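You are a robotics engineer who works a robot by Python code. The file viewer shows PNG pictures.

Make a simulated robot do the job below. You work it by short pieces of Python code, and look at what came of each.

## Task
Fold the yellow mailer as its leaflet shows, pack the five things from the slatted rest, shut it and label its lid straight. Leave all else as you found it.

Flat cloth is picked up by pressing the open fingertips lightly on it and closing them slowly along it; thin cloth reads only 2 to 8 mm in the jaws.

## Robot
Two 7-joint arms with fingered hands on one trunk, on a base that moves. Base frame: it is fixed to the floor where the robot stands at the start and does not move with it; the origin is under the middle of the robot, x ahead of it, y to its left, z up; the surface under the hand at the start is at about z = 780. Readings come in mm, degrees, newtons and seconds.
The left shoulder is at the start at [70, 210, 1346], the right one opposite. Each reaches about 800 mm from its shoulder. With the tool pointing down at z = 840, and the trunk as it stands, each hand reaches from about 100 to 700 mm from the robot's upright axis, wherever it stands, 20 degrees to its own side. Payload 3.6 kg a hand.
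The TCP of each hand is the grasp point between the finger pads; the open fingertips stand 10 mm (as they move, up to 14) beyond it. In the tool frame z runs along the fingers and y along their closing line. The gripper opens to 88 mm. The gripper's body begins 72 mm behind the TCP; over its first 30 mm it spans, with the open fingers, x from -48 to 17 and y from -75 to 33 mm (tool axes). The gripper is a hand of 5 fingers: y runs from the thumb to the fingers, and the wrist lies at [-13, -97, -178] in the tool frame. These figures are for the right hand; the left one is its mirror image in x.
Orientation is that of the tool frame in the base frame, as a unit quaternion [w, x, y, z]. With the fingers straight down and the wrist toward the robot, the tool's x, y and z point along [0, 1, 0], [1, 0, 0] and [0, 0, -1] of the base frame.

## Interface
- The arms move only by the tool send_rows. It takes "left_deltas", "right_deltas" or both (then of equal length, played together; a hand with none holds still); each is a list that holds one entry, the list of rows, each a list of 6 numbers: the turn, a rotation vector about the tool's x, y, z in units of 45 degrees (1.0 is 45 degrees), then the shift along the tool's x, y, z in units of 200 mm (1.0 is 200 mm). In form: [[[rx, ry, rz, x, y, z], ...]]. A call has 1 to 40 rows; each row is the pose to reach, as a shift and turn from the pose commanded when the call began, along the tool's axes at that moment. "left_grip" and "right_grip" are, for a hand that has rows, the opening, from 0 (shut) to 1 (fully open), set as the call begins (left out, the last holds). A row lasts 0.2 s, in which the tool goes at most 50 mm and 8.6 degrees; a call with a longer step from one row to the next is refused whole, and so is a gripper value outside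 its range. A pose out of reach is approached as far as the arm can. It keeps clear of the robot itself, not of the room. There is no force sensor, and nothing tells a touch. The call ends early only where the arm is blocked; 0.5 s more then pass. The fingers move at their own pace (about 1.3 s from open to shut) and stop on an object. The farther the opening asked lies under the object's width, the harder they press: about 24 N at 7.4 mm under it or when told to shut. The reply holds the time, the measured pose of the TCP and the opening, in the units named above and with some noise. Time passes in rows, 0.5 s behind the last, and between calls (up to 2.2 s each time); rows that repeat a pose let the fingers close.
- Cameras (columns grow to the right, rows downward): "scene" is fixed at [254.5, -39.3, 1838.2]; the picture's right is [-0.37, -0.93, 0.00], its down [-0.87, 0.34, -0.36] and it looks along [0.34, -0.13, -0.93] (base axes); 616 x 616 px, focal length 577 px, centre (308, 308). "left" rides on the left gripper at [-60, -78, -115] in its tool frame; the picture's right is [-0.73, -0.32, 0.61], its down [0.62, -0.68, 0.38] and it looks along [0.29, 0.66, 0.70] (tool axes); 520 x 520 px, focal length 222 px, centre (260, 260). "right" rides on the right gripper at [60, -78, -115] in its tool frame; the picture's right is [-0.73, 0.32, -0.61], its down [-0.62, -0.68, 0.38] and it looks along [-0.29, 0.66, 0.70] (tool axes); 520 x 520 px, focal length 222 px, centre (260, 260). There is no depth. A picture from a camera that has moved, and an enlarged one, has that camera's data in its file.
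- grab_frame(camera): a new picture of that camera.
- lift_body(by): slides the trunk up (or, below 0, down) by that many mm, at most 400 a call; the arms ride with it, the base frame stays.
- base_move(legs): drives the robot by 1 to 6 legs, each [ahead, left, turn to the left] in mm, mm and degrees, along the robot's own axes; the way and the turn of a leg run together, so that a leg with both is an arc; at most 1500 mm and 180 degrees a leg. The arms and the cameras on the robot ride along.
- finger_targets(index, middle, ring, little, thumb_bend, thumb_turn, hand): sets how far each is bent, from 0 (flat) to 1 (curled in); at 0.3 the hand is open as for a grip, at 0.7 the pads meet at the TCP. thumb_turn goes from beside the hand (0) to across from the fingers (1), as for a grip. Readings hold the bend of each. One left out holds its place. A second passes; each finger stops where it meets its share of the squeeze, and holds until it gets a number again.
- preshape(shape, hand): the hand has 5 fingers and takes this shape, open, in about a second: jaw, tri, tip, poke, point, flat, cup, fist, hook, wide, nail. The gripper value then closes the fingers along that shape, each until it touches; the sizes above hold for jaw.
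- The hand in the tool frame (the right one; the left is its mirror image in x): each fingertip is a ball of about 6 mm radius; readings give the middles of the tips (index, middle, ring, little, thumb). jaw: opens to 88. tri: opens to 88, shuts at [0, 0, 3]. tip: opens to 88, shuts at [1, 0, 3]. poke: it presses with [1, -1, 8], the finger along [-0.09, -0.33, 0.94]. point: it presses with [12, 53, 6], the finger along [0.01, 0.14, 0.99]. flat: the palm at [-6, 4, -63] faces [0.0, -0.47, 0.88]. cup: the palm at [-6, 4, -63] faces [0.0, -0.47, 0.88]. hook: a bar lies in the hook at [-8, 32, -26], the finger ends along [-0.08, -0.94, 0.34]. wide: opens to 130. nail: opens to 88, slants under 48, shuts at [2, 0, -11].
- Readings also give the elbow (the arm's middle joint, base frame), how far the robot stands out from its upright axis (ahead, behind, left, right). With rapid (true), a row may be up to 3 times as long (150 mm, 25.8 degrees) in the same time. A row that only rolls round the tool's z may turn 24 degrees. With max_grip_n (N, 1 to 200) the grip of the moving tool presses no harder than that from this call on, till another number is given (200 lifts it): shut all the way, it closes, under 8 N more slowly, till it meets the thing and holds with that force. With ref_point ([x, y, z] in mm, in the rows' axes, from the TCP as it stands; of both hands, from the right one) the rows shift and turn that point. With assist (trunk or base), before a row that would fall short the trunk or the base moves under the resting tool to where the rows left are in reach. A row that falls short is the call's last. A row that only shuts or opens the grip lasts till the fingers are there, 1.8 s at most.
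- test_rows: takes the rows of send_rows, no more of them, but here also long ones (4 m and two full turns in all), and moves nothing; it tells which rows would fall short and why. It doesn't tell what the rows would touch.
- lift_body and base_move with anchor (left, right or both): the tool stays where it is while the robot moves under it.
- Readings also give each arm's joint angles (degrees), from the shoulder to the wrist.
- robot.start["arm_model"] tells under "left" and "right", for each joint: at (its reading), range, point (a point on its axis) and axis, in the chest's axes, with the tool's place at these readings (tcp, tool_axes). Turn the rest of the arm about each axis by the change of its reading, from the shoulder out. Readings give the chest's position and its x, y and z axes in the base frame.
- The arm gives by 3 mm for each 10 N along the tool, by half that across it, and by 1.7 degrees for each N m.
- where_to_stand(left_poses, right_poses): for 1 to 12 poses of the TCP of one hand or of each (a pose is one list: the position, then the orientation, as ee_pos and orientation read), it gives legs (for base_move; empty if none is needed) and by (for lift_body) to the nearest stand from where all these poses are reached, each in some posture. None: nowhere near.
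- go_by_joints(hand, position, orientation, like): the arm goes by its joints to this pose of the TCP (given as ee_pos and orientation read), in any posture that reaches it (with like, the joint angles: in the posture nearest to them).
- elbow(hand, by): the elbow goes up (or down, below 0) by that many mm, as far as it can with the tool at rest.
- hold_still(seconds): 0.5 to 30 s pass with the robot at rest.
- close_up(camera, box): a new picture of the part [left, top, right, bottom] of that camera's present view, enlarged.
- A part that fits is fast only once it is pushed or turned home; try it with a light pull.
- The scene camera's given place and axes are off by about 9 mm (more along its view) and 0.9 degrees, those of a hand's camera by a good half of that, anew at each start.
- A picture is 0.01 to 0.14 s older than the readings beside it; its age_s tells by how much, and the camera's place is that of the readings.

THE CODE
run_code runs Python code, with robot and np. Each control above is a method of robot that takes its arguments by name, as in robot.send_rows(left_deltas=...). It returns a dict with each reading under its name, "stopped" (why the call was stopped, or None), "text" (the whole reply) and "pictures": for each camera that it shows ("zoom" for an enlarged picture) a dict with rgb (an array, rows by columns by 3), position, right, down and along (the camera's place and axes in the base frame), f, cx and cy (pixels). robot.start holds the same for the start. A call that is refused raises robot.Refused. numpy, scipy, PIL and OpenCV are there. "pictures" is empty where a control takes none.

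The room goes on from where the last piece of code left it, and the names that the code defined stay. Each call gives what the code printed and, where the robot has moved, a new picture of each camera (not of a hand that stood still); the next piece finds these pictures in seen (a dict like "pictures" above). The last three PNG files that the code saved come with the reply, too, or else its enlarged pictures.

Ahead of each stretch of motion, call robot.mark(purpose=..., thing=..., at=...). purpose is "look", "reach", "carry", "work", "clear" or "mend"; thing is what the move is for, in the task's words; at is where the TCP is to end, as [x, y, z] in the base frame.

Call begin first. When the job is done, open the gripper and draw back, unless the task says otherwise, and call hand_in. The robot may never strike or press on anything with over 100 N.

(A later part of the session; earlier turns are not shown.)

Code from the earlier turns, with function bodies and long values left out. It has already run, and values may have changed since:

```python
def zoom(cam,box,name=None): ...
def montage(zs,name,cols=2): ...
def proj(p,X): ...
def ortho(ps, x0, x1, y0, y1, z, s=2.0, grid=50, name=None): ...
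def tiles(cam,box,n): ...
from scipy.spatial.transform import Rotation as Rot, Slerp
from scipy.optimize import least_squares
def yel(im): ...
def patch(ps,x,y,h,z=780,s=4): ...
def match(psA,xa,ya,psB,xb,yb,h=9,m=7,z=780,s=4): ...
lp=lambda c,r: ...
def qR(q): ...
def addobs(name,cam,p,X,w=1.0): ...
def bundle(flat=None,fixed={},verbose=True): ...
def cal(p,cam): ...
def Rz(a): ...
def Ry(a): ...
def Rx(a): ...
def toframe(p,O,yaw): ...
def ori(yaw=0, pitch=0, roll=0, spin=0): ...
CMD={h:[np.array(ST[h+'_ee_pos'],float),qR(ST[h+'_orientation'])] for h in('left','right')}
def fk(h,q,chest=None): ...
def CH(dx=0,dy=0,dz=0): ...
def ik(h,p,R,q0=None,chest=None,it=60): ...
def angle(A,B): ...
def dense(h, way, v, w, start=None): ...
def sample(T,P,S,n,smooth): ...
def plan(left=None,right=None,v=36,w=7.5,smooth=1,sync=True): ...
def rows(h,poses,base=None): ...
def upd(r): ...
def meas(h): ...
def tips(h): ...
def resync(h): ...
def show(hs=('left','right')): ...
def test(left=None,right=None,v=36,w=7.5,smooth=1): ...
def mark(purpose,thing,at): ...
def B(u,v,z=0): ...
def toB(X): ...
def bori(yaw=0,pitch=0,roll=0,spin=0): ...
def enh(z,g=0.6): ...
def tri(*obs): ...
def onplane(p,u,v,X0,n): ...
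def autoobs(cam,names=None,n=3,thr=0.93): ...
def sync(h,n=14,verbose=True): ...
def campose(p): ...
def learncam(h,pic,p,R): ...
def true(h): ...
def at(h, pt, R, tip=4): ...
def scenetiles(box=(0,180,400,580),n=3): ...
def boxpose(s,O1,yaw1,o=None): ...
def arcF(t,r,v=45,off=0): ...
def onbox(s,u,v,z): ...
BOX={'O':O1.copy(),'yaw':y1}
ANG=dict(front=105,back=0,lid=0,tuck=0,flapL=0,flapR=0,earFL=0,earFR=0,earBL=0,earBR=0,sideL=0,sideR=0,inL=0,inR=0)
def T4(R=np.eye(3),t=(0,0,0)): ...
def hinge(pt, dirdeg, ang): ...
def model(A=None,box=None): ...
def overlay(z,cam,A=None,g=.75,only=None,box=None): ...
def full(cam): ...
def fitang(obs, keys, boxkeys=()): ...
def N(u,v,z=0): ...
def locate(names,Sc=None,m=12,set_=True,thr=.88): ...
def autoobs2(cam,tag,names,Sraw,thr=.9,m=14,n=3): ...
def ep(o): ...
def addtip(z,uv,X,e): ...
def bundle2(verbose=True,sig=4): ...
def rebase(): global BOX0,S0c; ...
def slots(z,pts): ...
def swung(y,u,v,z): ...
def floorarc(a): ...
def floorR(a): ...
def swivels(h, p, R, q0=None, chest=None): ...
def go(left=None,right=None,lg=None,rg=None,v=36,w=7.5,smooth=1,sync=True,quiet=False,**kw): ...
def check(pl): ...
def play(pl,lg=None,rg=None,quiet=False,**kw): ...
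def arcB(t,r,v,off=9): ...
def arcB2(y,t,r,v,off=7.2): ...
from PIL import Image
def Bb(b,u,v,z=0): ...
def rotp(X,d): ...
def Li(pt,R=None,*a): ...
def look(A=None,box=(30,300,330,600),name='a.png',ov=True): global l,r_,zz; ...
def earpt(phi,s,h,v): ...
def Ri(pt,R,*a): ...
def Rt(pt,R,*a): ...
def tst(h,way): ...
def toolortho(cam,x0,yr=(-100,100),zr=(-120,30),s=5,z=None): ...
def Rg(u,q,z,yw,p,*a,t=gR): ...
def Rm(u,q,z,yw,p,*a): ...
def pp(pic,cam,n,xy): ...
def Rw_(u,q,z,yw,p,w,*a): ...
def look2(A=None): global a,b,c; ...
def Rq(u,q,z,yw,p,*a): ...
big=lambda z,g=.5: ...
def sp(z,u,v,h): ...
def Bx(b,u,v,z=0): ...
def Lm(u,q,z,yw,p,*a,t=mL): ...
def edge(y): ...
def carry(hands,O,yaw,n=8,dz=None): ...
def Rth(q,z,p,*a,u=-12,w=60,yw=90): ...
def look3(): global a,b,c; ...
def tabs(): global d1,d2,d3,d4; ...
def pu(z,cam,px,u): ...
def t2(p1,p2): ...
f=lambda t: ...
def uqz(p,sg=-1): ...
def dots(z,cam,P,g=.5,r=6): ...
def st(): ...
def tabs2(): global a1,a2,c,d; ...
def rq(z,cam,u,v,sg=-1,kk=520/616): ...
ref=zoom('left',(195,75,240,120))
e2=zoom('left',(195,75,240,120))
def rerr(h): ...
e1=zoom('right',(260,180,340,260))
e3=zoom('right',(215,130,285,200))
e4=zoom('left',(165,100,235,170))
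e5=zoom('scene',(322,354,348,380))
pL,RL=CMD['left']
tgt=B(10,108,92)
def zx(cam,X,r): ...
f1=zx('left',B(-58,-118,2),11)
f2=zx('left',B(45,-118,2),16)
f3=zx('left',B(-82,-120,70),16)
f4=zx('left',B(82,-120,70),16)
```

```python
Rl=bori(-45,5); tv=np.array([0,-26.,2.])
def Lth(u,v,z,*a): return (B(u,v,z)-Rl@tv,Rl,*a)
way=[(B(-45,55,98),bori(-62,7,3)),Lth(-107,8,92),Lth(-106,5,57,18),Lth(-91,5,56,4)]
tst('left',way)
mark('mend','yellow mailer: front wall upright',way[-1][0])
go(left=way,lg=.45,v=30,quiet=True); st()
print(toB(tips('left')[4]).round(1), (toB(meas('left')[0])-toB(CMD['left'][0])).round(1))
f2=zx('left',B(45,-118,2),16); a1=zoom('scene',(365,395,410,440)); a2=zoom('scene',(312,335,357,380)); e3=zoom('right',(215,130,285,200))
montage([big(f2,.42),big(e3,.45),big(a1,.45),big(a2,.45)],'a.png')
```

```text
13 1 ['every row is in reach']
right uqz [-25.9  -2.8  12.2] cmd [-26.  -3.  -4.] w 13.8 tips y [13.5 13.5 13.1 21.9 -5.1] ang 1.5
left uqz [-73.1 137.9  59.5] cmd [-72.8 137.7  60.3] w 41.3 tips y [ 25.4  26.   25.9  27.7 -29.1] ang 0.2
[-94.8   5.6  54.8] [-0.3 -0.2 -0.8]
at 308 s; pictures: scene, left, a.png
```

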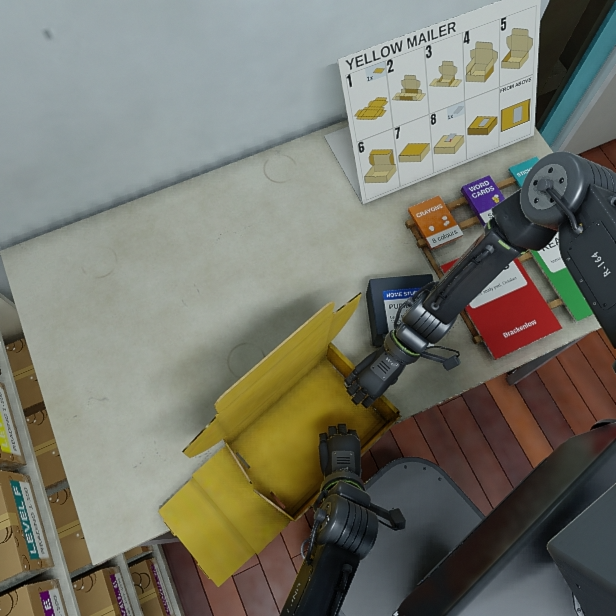

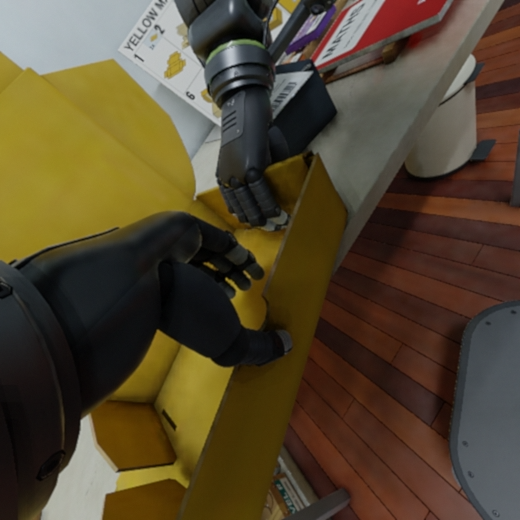

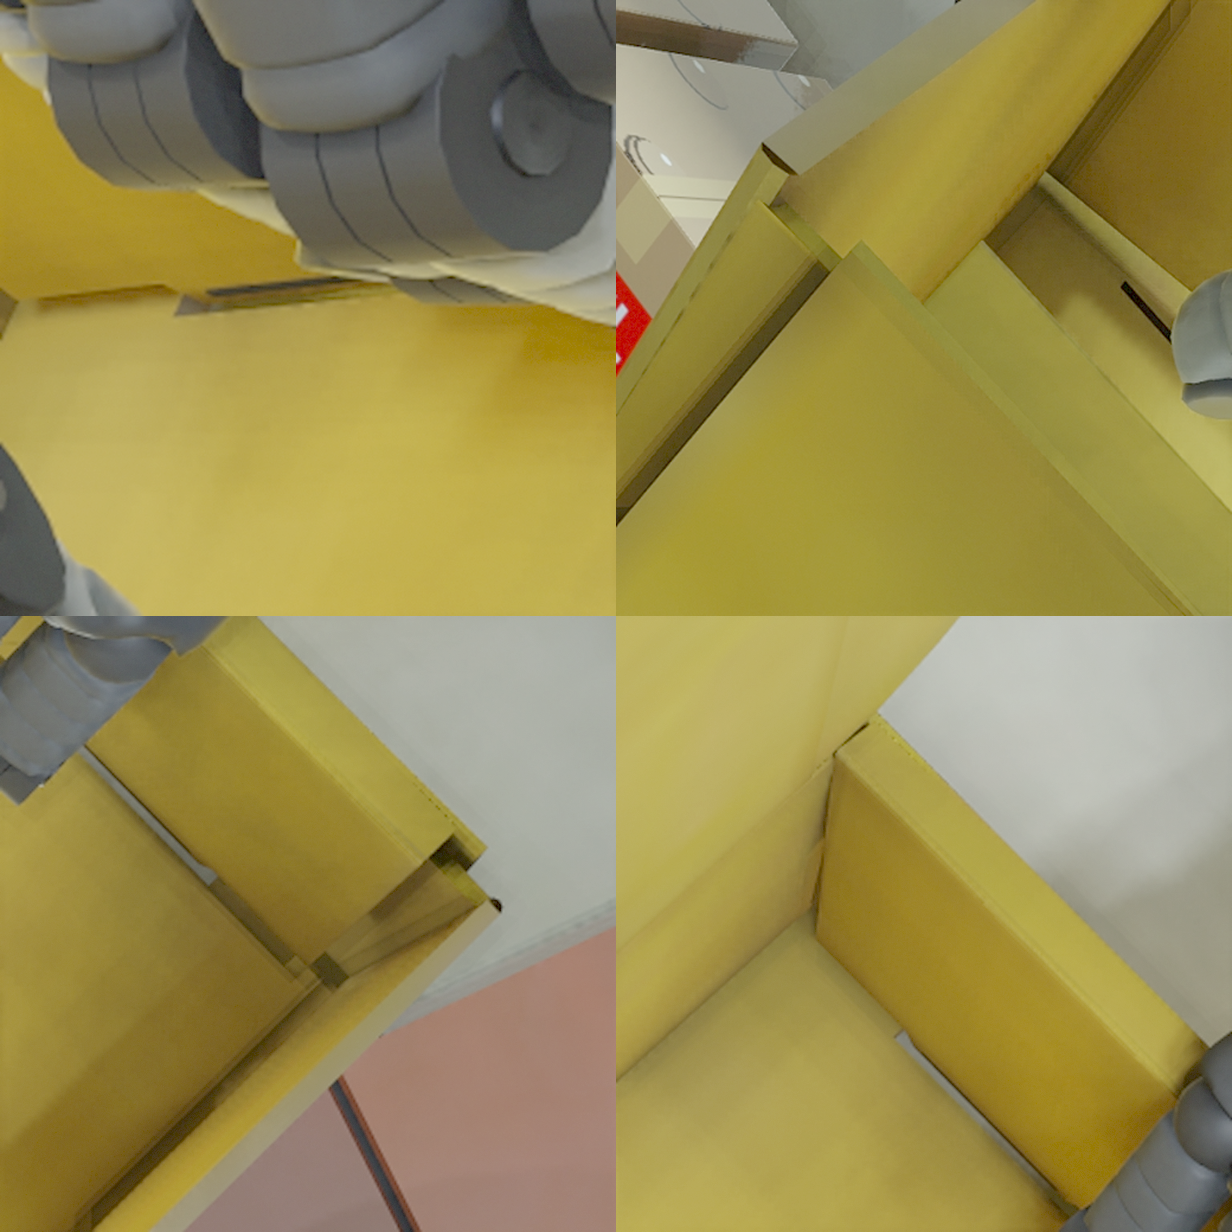

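```python
go(left=[Lth(-85,5,56,2.5)],quiet=True); st()
print(toB(tips('left')[4]).round(1), (toB(meas('left')[0])-toB(CMD['left'][0])).round(1))
def chk():
    global f2,a1,a2,e3
    f2=zx('left',B(45,-118,2),16); a1=zoom('scene',(365,395,410,440)); a2=zoom('scene',(312,335,357,380)); e3=zoom('right',(215,130,285,200))
    montage([big(f2,.42),big(e3,.45),big(a1,.45),big(a2,.45)],'a.png')
chk()
```

```text
right uqz [-25.9  -2.5  12.1] cmd [-26.  -3.  -4.] w 13.8 tips y [13.5 13.5 13.1 21.9 -5.1] ang 1.4
left uqz [-68.6 137.7  62.1] cmd [-66.8 137.7  60.3] w 41.1 tips y [ 25.4  26.   25.9  27.7 -29. ] ang 0.3
[-89.6   6.5  57.5] [-1.8  0.   1.8]
at 309 s; pictures: scene, left, a.png
```

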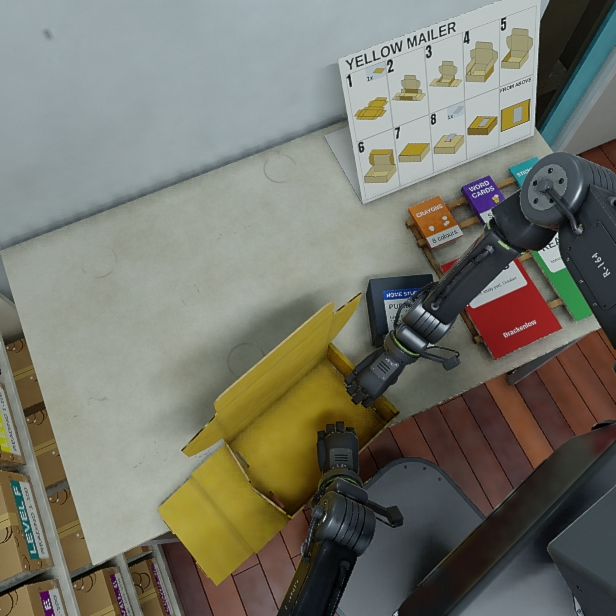

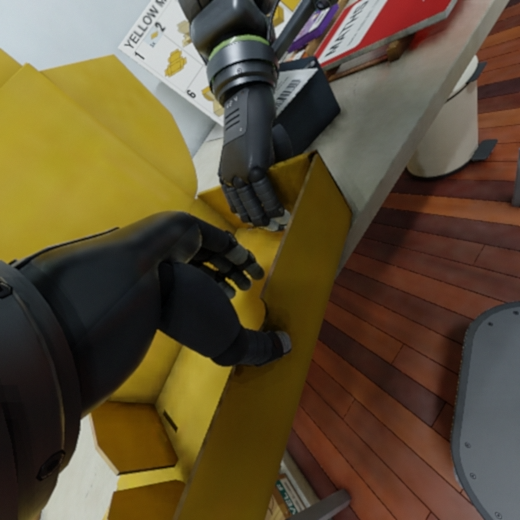

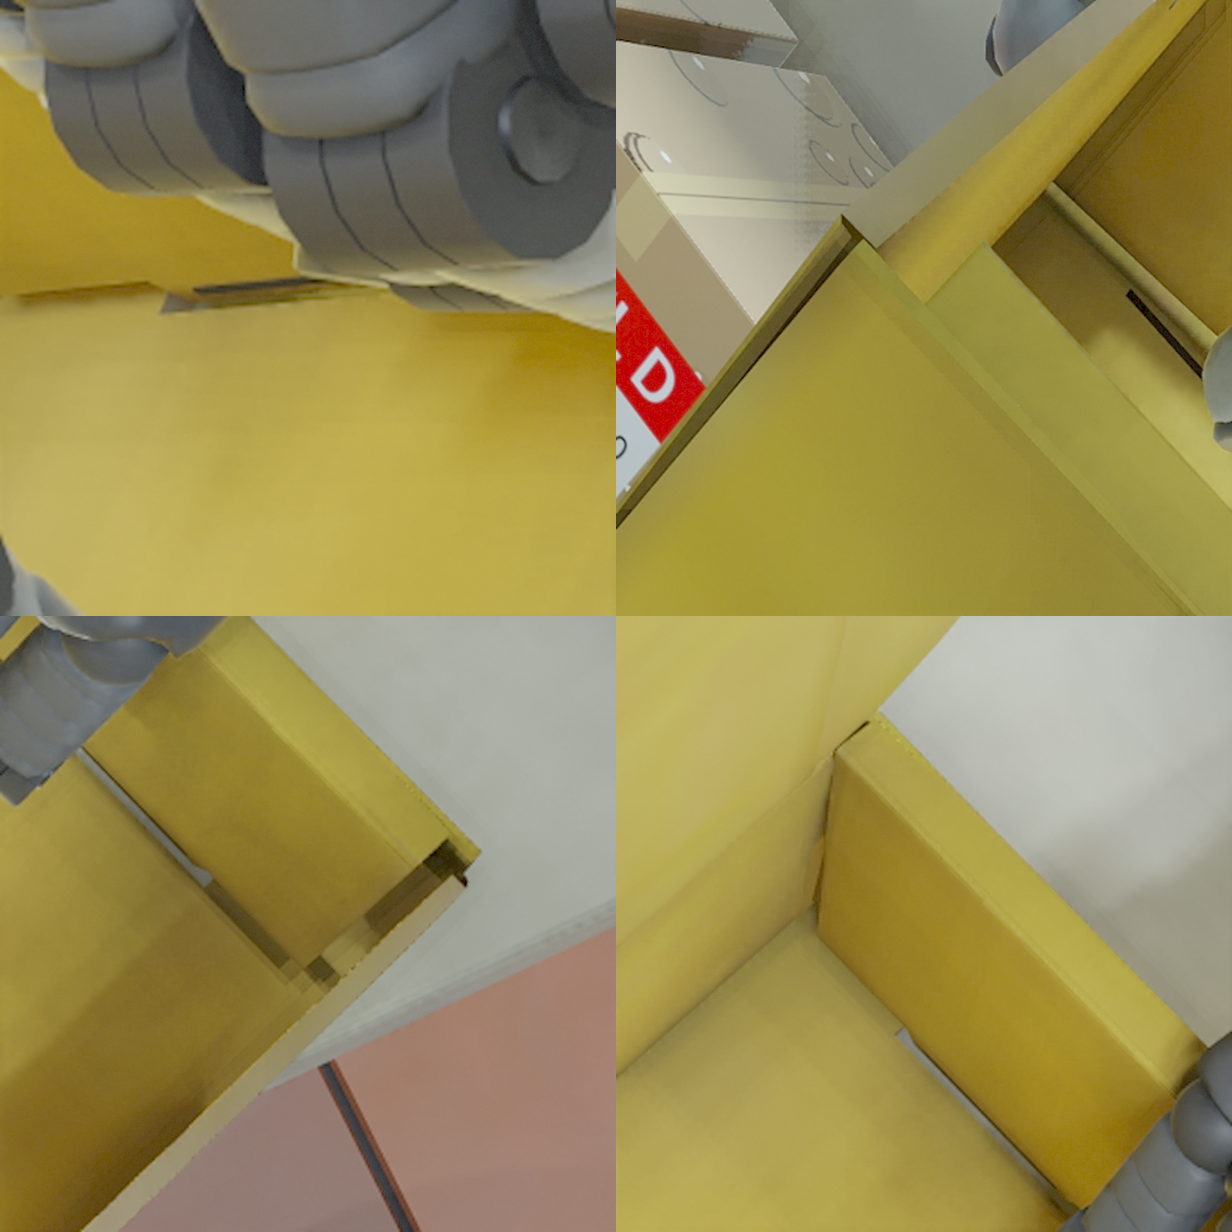

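```python
g1=zx('left',B(61,-117,1),6); g2=zx('scene',B(61,-117,1),6); g3=zx('scene',B(-61,-117,1),6); g4=zx('left',B(-80,-120,73),12)
def st2(z,g=.6):
    x=z['rgb'].astype(float); lo,hi=np.percentile(x,[.5,99.5]); y=np.clip((x-lo)/(hi-lo),0,1)**g
    return np.array(Image.fromarray((y*255).astype(np.uint8)).resize((616,616),Image.LANCZOS))
montage([st2(g1),st2(g2),st2(g3),st2(g4)],'a.png'); print(uqz(cal(g1,'left')['position']),g1['f'],g2['f'])
```

```text
[-174.2  127.8  167.5] 3560.3 9237.0
at 309 s; pictures: a.png
```

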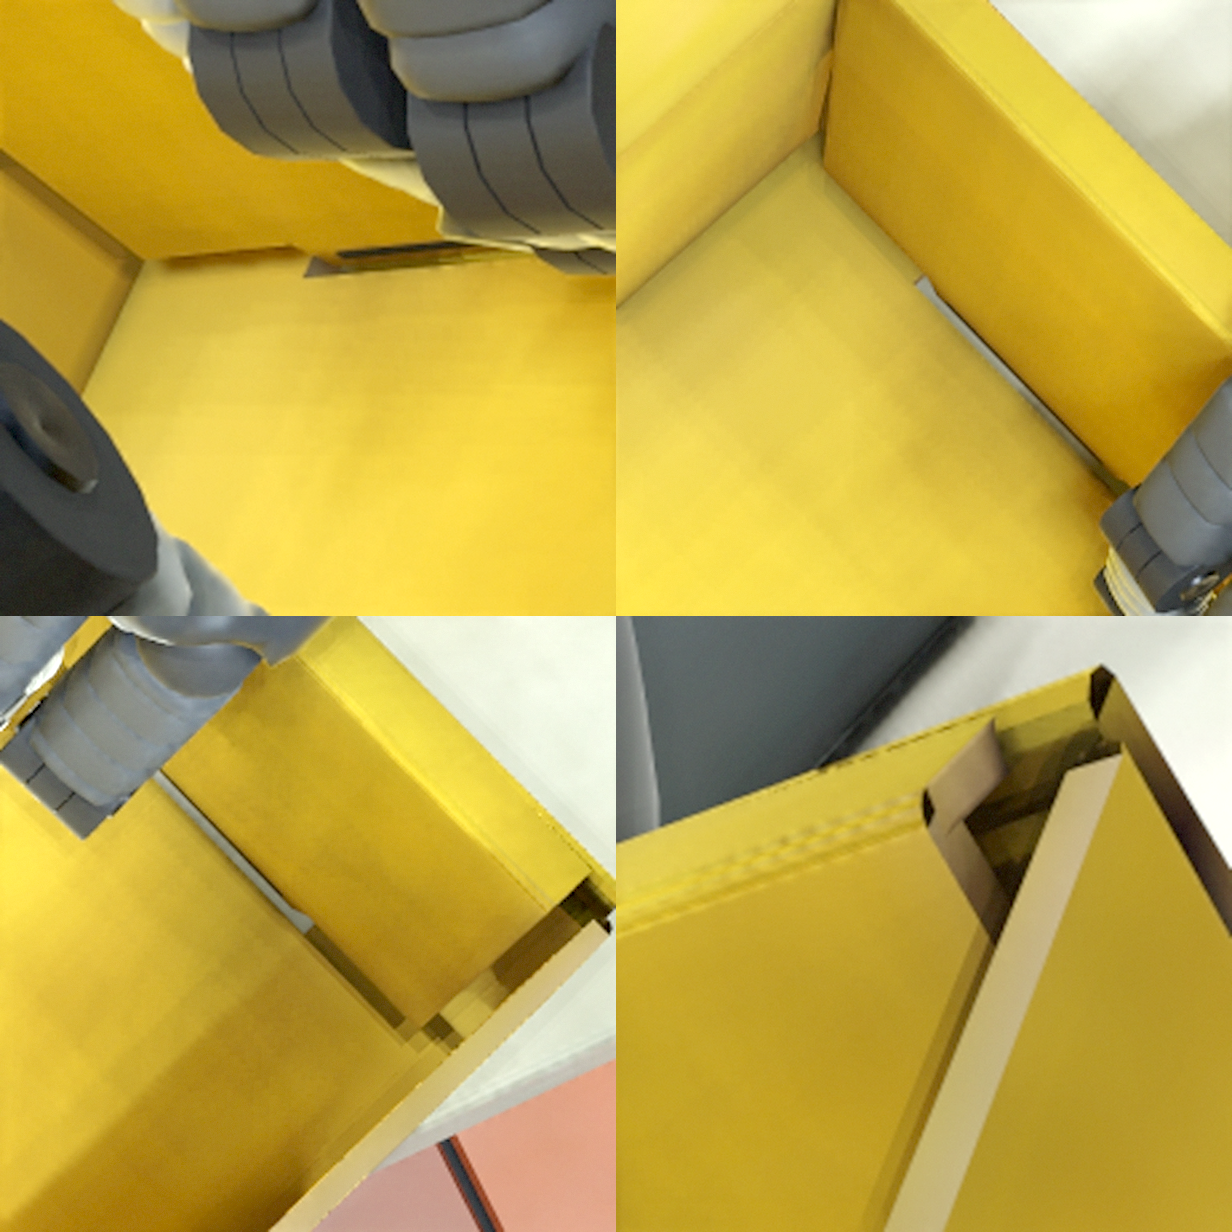

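```python
P=[]
for uv in((311,177),(380,102)):
    O,D=rq(g4,'left',*uv); P.append(O+D*(-84-O[0])/D[0])
print(np.round(P,1),'tilt',np.degrees(np.arctan2(P[0][2]-P[1][2],P[0][1]-P[1][1])))
for uv in((312,190),(484,70)):
    O,D=rq(g4,'left',*uv); print((O+D*((-84 if uv[0]<400 else -87)-O[0])/D[0]).round(1))
def rel(obsA,obsB):
    M=[];y=[]
    for (z_,cam,kk,A_,B_) in zip(*obsA):
        pass
M=[];y=[]
for z_,cam,kk,A_,B_ in((g1,'left',520/616,(292,246),(303,277)),(g2,'scene',1,(311,277),(299,283))):
    O,D=rq(z_,cam,*B_,kk=kk); Bp=O+D*(-O[2])/D[2]; O,D=rq(z_,cam,*A_,kk=kk); D=D/np.linalg.norm(D); Pm=np.eye(3)-np.outer(D,D)
    print(Bp.round(1)); M.append(Pm); y.append(Pm@(O-Bp))
print('A-B',np.linalg.lstsq(np.vstack(M),np.concatenate(y),rcond=None)[0].round(2))
```

```text
[[-84.    5.4  79.1]
 [-84.   -0.4  76.9]] tilt 20.266399032262942
[-84.    5.8  78.8]
[-87.   -2.4  75.3]
[64.4  4.   0. ]
[64.   5.9  0. ]
A-B [-0.9 -1.   2.6]
at 309 s; pictures: none, as the robot has not moved
```

```python
mark('work','yellow mailer: press right inner wall out and down',Rq(-26,-3,10,90,10)[0])
go(right=[Rq(-26,-3,-4.2,90,10,.05),Rq(-26,-3,-8,90,10,1.3)],rg=0,max_grip_n=200,quiet=True); st()
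def chk2():
    global g1,g2,g3,g4
    g1=zx('left',B(61,-117,1),6); g2=zx('scene',B(61,-117,1),6); g3=zx('scene',B(-61,-117,1),6); g4=zx('left',B(-80,-120,73),12)
    montage([st2(g1),st2(g2),st2(g3),st2(g4)],'a.png')
chk2()
```

```text
right uqz [-25.5  -2.4  11.8] cmd [-26.  -3.  -8.] w 12.1 tips y [12.  12.1 11.8 18.8 -3.2] ang 1.4
left uqz [-70.3 137.6  60.2] cmd [-66.8 137.7  60.3] w 38.8 tips y [ 25.4  26.   25.9  27.7 -26.8] ang 0.3
at 311 s; pictures: scene, a.png
```

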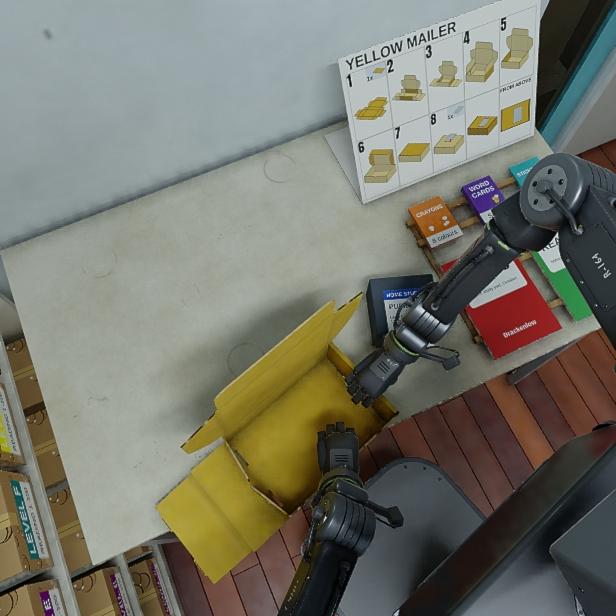

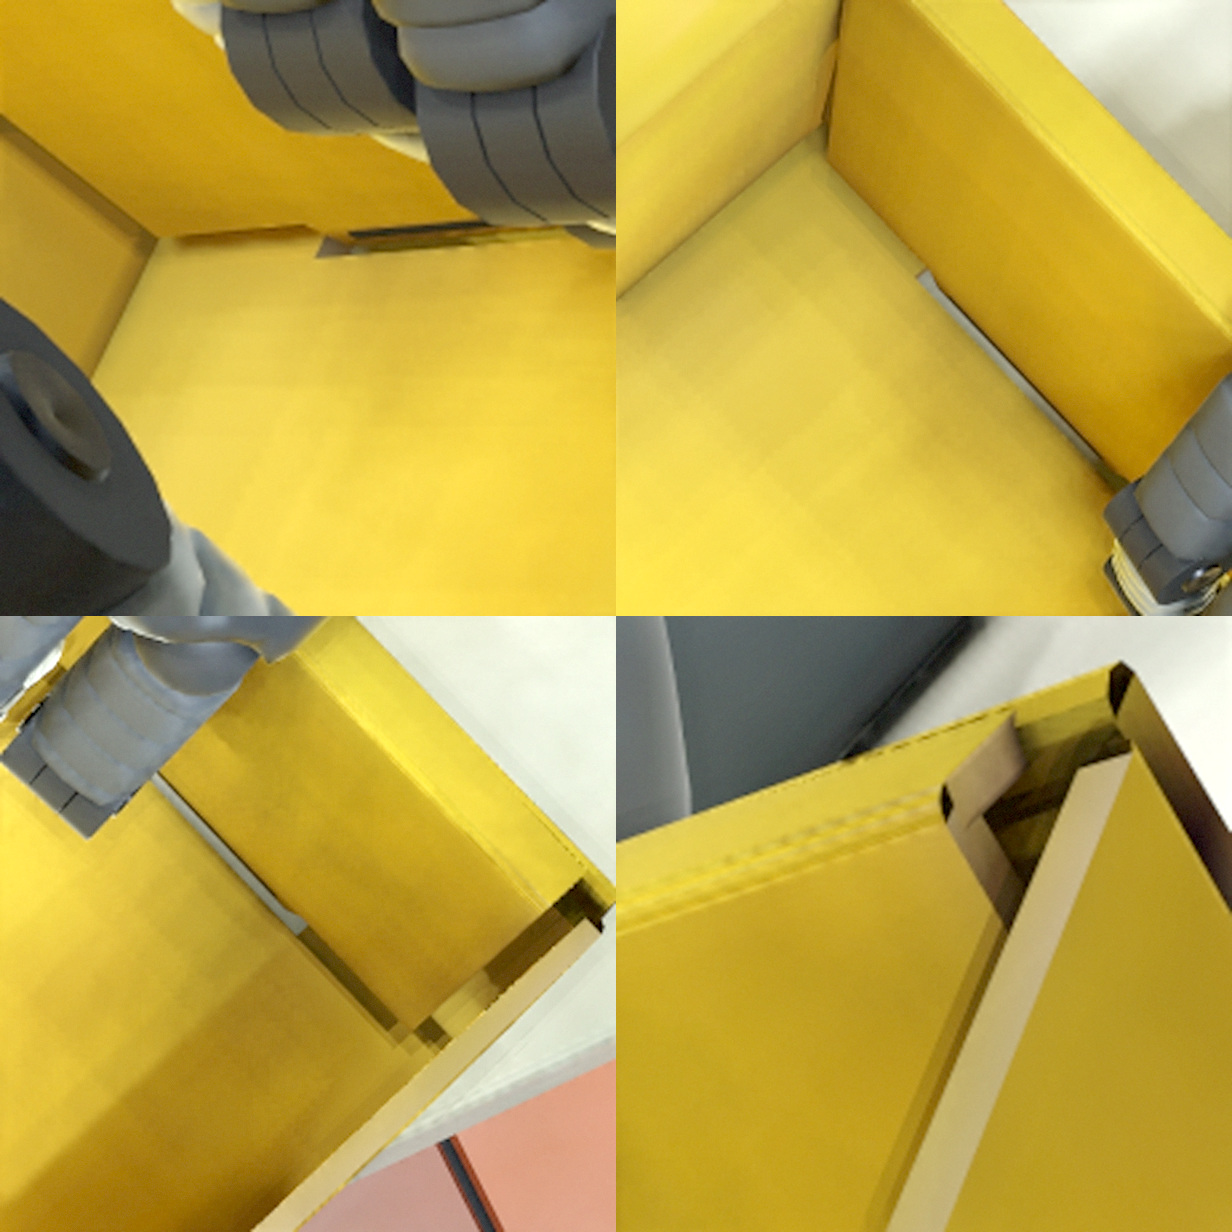

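```python
h1=zx('scene',B(-42,119,0),19); h2=zx('scene',B(48,119,0),19); h3=zoom('left',(150,400,190,440)); h4=zx('scene',B(48,278,0),19)
montage([st2(h1),st2(h2),st2(h3),st2(h4)],'a.png')
```

```text
at 311 s; pictures: a.png
```

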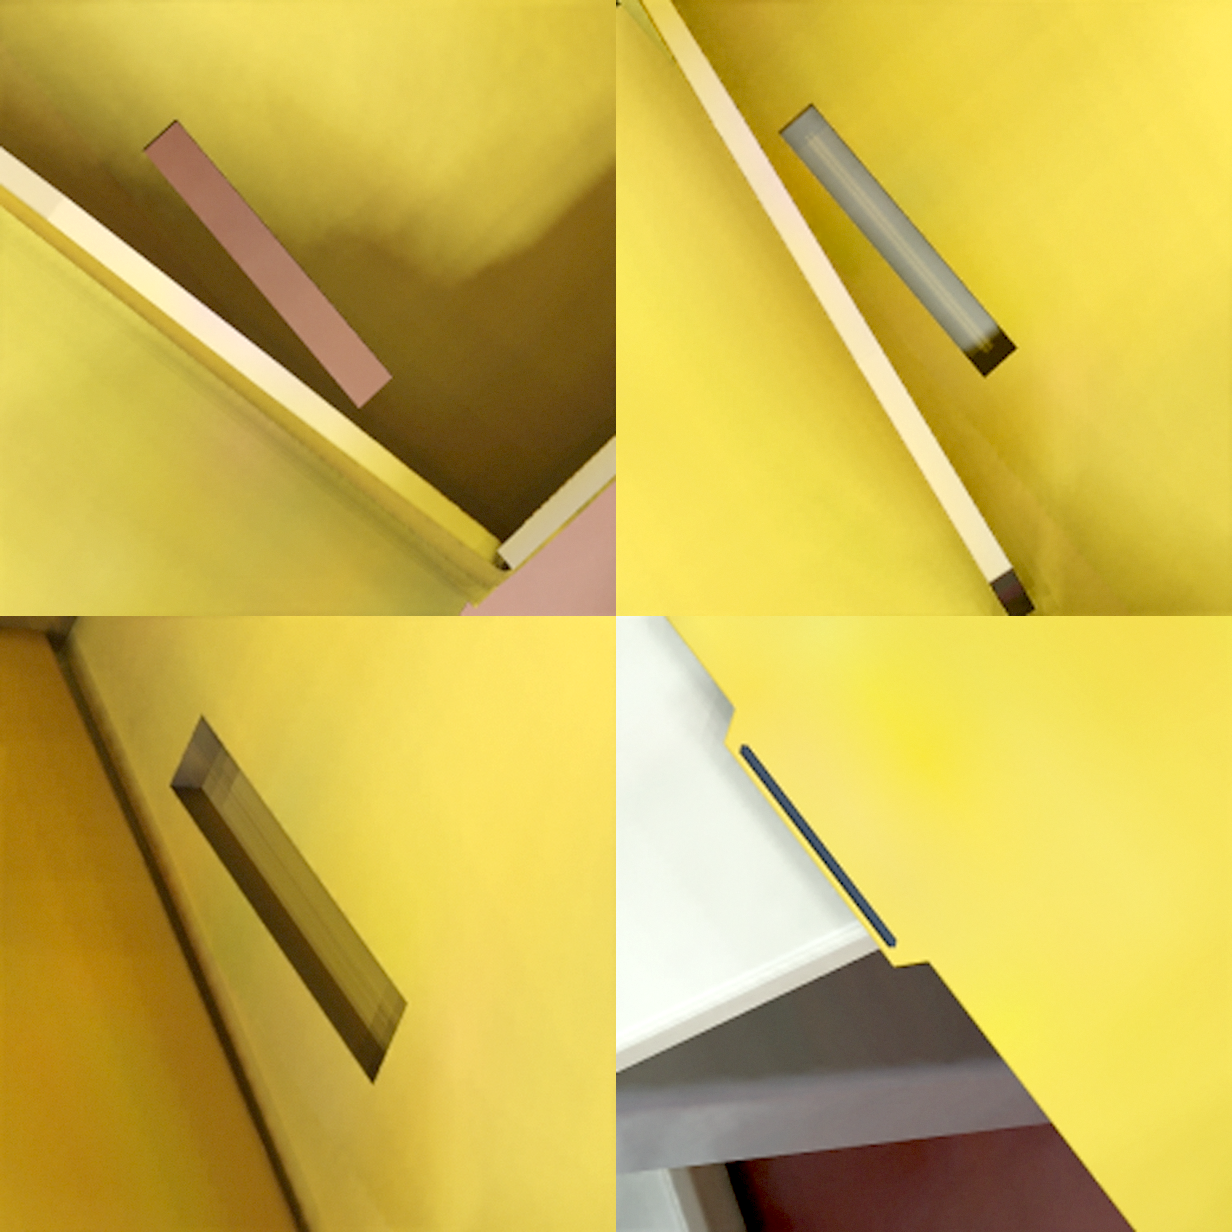

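```python
h1=zx('left',B(-30,-121,80),30); h2=zoom('right',(270,190,350,270)); h3=zx('left',B(-30,-121,70),70); h4=zx('scene',B(-20,-121,70),45)
montage([st2(h1,.5),st2(h2,.5),st2(h3,.5),st2(h4)],'a.png')
```

```text
at 311 s; pictures: a.png
```

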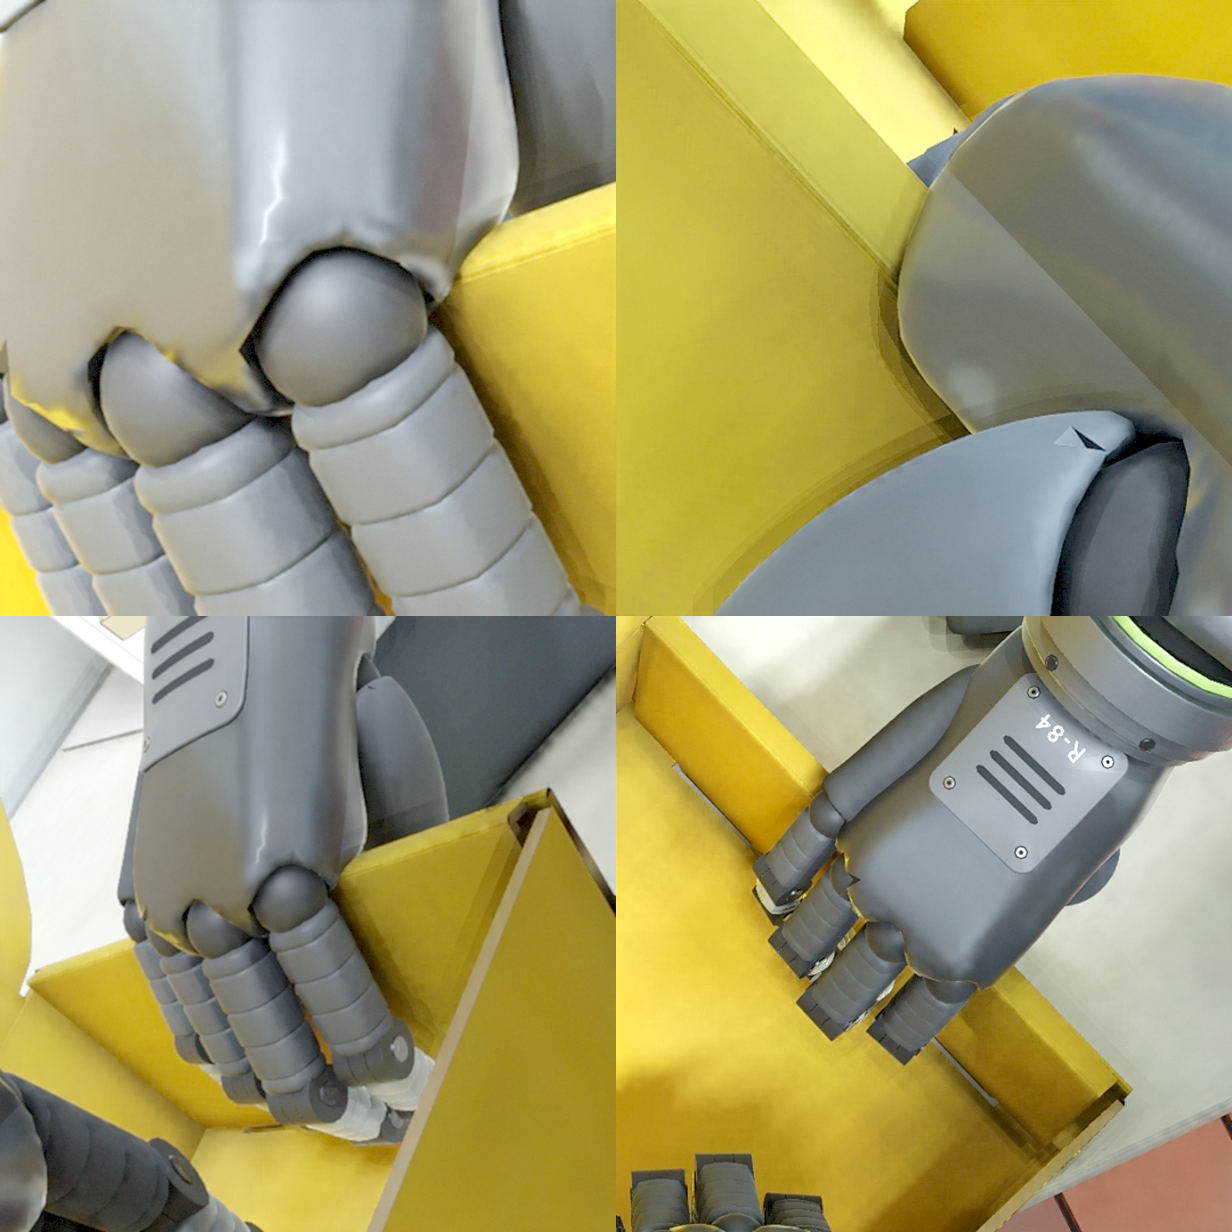

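```python
mark('mend','yellow mailer: press right wall top down',Rq(-26,-2,11,90,5)[0])
go(left=[Lth(-87.5,5,56,3)],right=[Rq(-26,-3,12,90,10,7),Rq(-26,-2.5,23,90,5,4)],max_grip_n=10,sync=False,quiet=True); st()
u1=zx('left',B(-80,-120,73),12); u2=zx('left',B(61,-117,1),6)
go(right=[Rq(-26,-2.5,22.8,90,5,.06),Rq(-26,-2.5,-7,90,5,3.5)],rg=0,max_grip_n=200,quiet=True); st()
g1=zx('left',B(61,-117,1),6); g4=zx('left',B(-80,-120,73),12)
montage([st2(u1),st2(u2),st2(g4),st2(g1)],'a.png')
```

```text
STOPPED stopped in row 1 (right hand): the arm was blocked; the commanded pose is now the measured one
time: 311.7
left_ee_pos: [333.2, -139.7, 841.6]
left_orientation: [0.035, 0.835, 0.549, 0.024]
left_width: 36.3
left_shape: jaw
left_bend: [0.52, 0.52, 0.52, 0.52, 0.55, 1.0]
left_fingertips: [[-5.5, 25.4, 2.5], [8.8, 26.0, 2.9], [23.2, 25.9, -0.2], [36.7, 27.7, -9.6], [3.1, -17.7, 0.9]]
left_joint angles: [-0.4, 36.1, -58.4, 127.7, -1.1, -57.5, 28.5]
left_elbow: [30.7, 124.2, 1011.6]
right_ee_pos: [417.1, -229.8, 796.1]
right_orientation: [-0.007, -0.192, 0.977, 0.088]
right_width: 11.8
right_shape: jaw
right_bend: [0.64, 0.64, 0.65, 0.61, 0.73, 1.0]
right_fingertips: [[4.1, 13.9, 2.0], [-8.6
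left at [ 333.2 -139.7  841.6] err [0. 0. 0.] 0.0 deg w 36.3 q [ -0.  36. -58. 128.  -1. -58.  28.] elbow [  31.  124. 1012.]
right at [ 417.1 -229.8  796.1] err [0. 0. 0.] 0.0 deg w 11.8 q [  80.   33. -144.  100.   41.   12.   12.] elbow [ 488. -498. 1202.]
t 311.7 chest [66.8, -253.7, 1273.5]
Traceback (most recent call last):
  File "code172", line 3, in <module>
    go(left=[Lth(-87.5,5,56,3)],right=[Rq(-26,-3,12,90,10,7),Rq(-26,-2.5,23,90,5,4)],max_grip_n=10,sync=False,quiet=True); st()
    ~~^^^^^^^^^^^^^^^^^^^^^^^^^^^^^^^^^^^^^^^^^^^^^^^^^^^^^^^^^^^^^^^^^^^^^^^^^^^^^^^^^^^^^^^^^^^^^^^^^^^^^^^^^^^^^^^^^^^
  File "code68", line 4, in go
    pl=plan(left,right,v,w,smooth,sync); check(pl); return play(pl,lg,rg,quiet,**kw)
                                                           ~~~~^^^^^^^^^^^^^^^^^^^^^
  File "code68", line 14, in play
    with contextlib.redirect_stdout(buf): r=_play(pl,lg,rg,quiet,**kw)
                                            ~~~~~^^^^^^^^^^^^^^^^^^^^^
  File "code8", line 86, in play
    show(pl.keys()); raise RuntimeError('stopped')
                     ^^^^^^^^^^^^^^^^^^^^^^^^^^^^^
RuntimeError: stopped
at 312 s; pictures: scene, right, left
```

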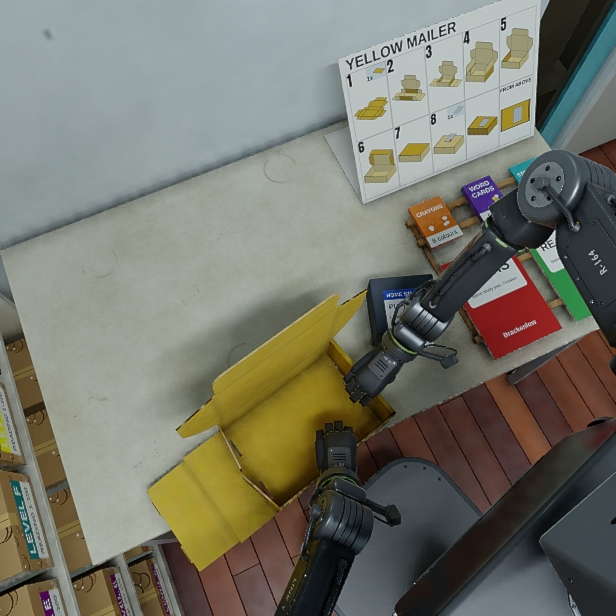

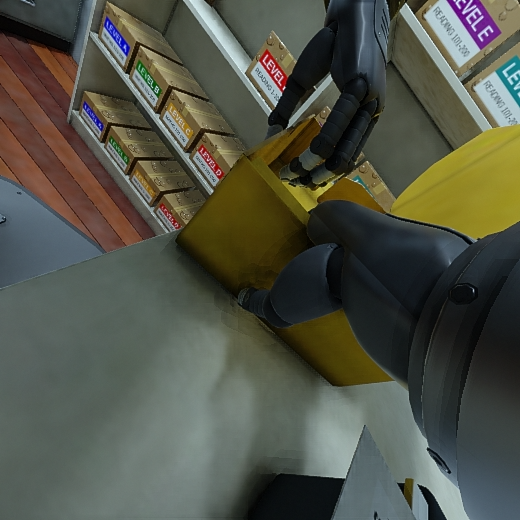

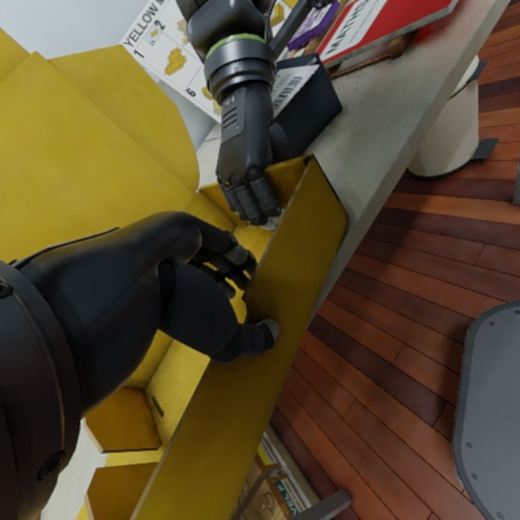

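```python
st()
a=zoom('scene',(300,325,420,445)); b=zoom('scene',(200,410,320,530)); g4=zoom('left',(285,140,325,180)); g1=zoom('left',(215,210,255,250))
montage([big(a,.6),big(b,.6),st2(g4),st2(g1)],'a.png')
```

```text
right uqz [-19.9  -2.8  13.7] cmd [-19.9  -2.8  13.7] w 11.8 tips y [13.9 13.5 11.8 18.4 -2.9] ang 0.0
left uqz [-65.2 137.3  59.2] cmd [-65.2 137.3  59.2] w 36.3 tips y [ 25.4  26.   25.9  27.7 -17.7] ang 0.0
at 312 s; pictures: a.png
```

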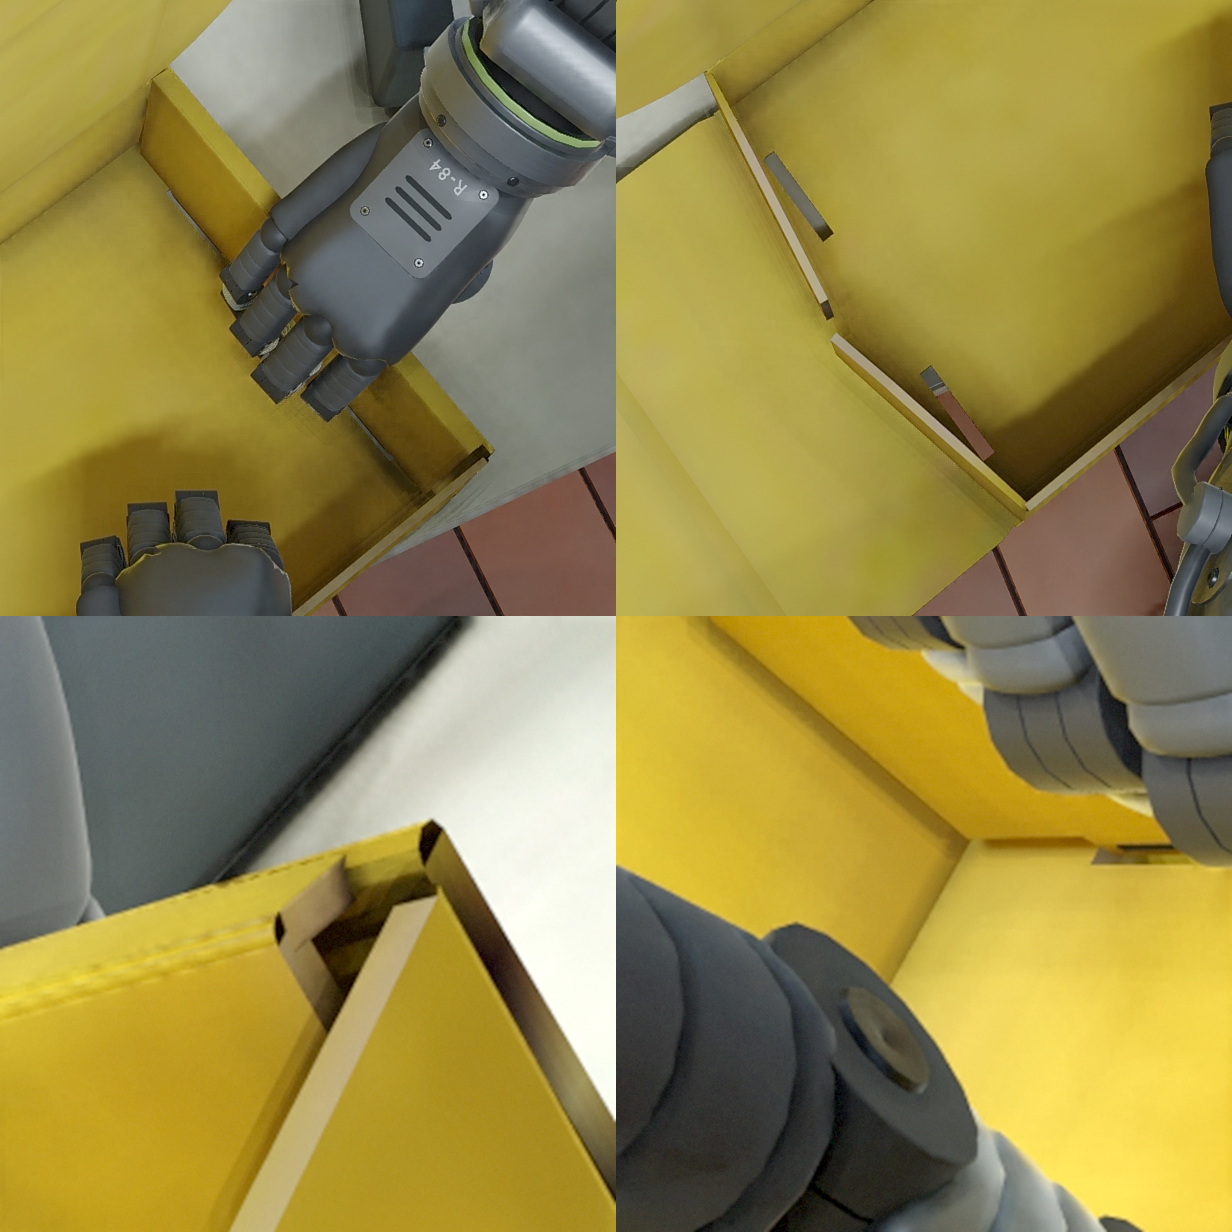

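```python
obs=[(a,'scene',(494,452),'sideR',(75.5,-86,-1.35)),(a,'scene',(168,67),'sideR',(75.5,86,-1.35)),(a,'scene',(166,193),'floor',(62.6,-116.8)),(a,'scene',(393,463),'floor',(-62.6,-116.8)),
(b,'scene',(411,510),'front',(75.5,-122,-1.35)),(b,'scene',(90,73),'back',(75,122,-1.35)),(b,'scene',(183,196),'floor',(45,119)),(b,'scene',(342,412),'floor',(-45,119))]
ANG['inR']=180
fitang(obs,['sideR','front','back'],['x','y','yaw'])
st(); print(np.array([uqz(t) for t in tips('right')]).round(1)); print(toB(tips('left')[4]).round(1))
def ypr(R):
    Rb_=Rz(-BOX['yaw'])@R; s=least_squares(lambda x:Rot.from_matrix(ori(*x).T@Rb_).as_rotvec(),[np.degrees(np.arctan2(Rb_[1,1],Rb_[0,1])),0,0]); return s.x.round(1)
print(ypr(meas('right')[1]),ypr(meas('left')[1]))
```

```text
{'sideR': 88.2, 'front': 88.8, 'back': 91.4} {'O': array([ 405.9, -100.2,  782.4]), 'yaw': np.float64(15.480915473852392), 'tilt': 0, 'roll': 0} res [0.7 2.4 2.8 1.2 3.7 2.  2.1 0.5]
right uqz [-23.8  -3.4  13.7] cmd [-23.8  -3.4  13.7] w 11.8 tips y [13.9 13.5 11.8 18.4 -2.9] ang 0.0
left uqz [-80.7 143.2  59.2] cmd [-80.7 143.2  59.2] w 36.3 tips y [ 25.4  26.   25.9  27.7 -17.7] ang 0.0
[[-29.6  10.1  14.1]
 [-16.9  11.2  13.9]
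 [ -2.7  10.8  15.7]
 [  9.5  17.1  26.9]
 [-24.   -6.2  12.5]]
[-92.4  -5.3  56.8]
[96.9 10.1 -1.2] [-38.8   4.9   0.1]
at 312 s; pictures: none, as the robot has not moved
```

```python
mark('mend','yellow mailer: press right wall top down',Rq(-22,-2,11,90,5)[0])
go(left=[(CMD['left'][0],CMD['left'][1])],right=[Rq(-23,-3,24,91,5,3)],lg=.52,w=2,quiet=True); st()
print(toB(tips('left')[4]).round(1),rerr('right'))
g4=zoom('left',(285,140,325,180)); g1=zoom('left',(215,210,255,250)); g2=zx('scene',B(61,-117,1),6); g3=zx('scene',B(-61,-117,1),6)
montage([st2(g4),st2(g1),st2(g2),st2(g3)],'a.png')
```

```text
right uqz [-25.3  -3.2  20.6] cmd [-23.  -3.  24.] w 11.0 tips y [15.5 13.5 13.5 15.6 -4.7] ang 0.2
left uqz [-82.3 143.8  59.7] cmd [-80.7 143.2  59.2] w 44.8 tips y [ 29.5  28.8  28.8  30.6 -30.6] ang 0.0
[-105.2    0.7   55.6] [-0.1 -0.  -0.1]
at 314 s; pictures: scene, right, left, a.png
```

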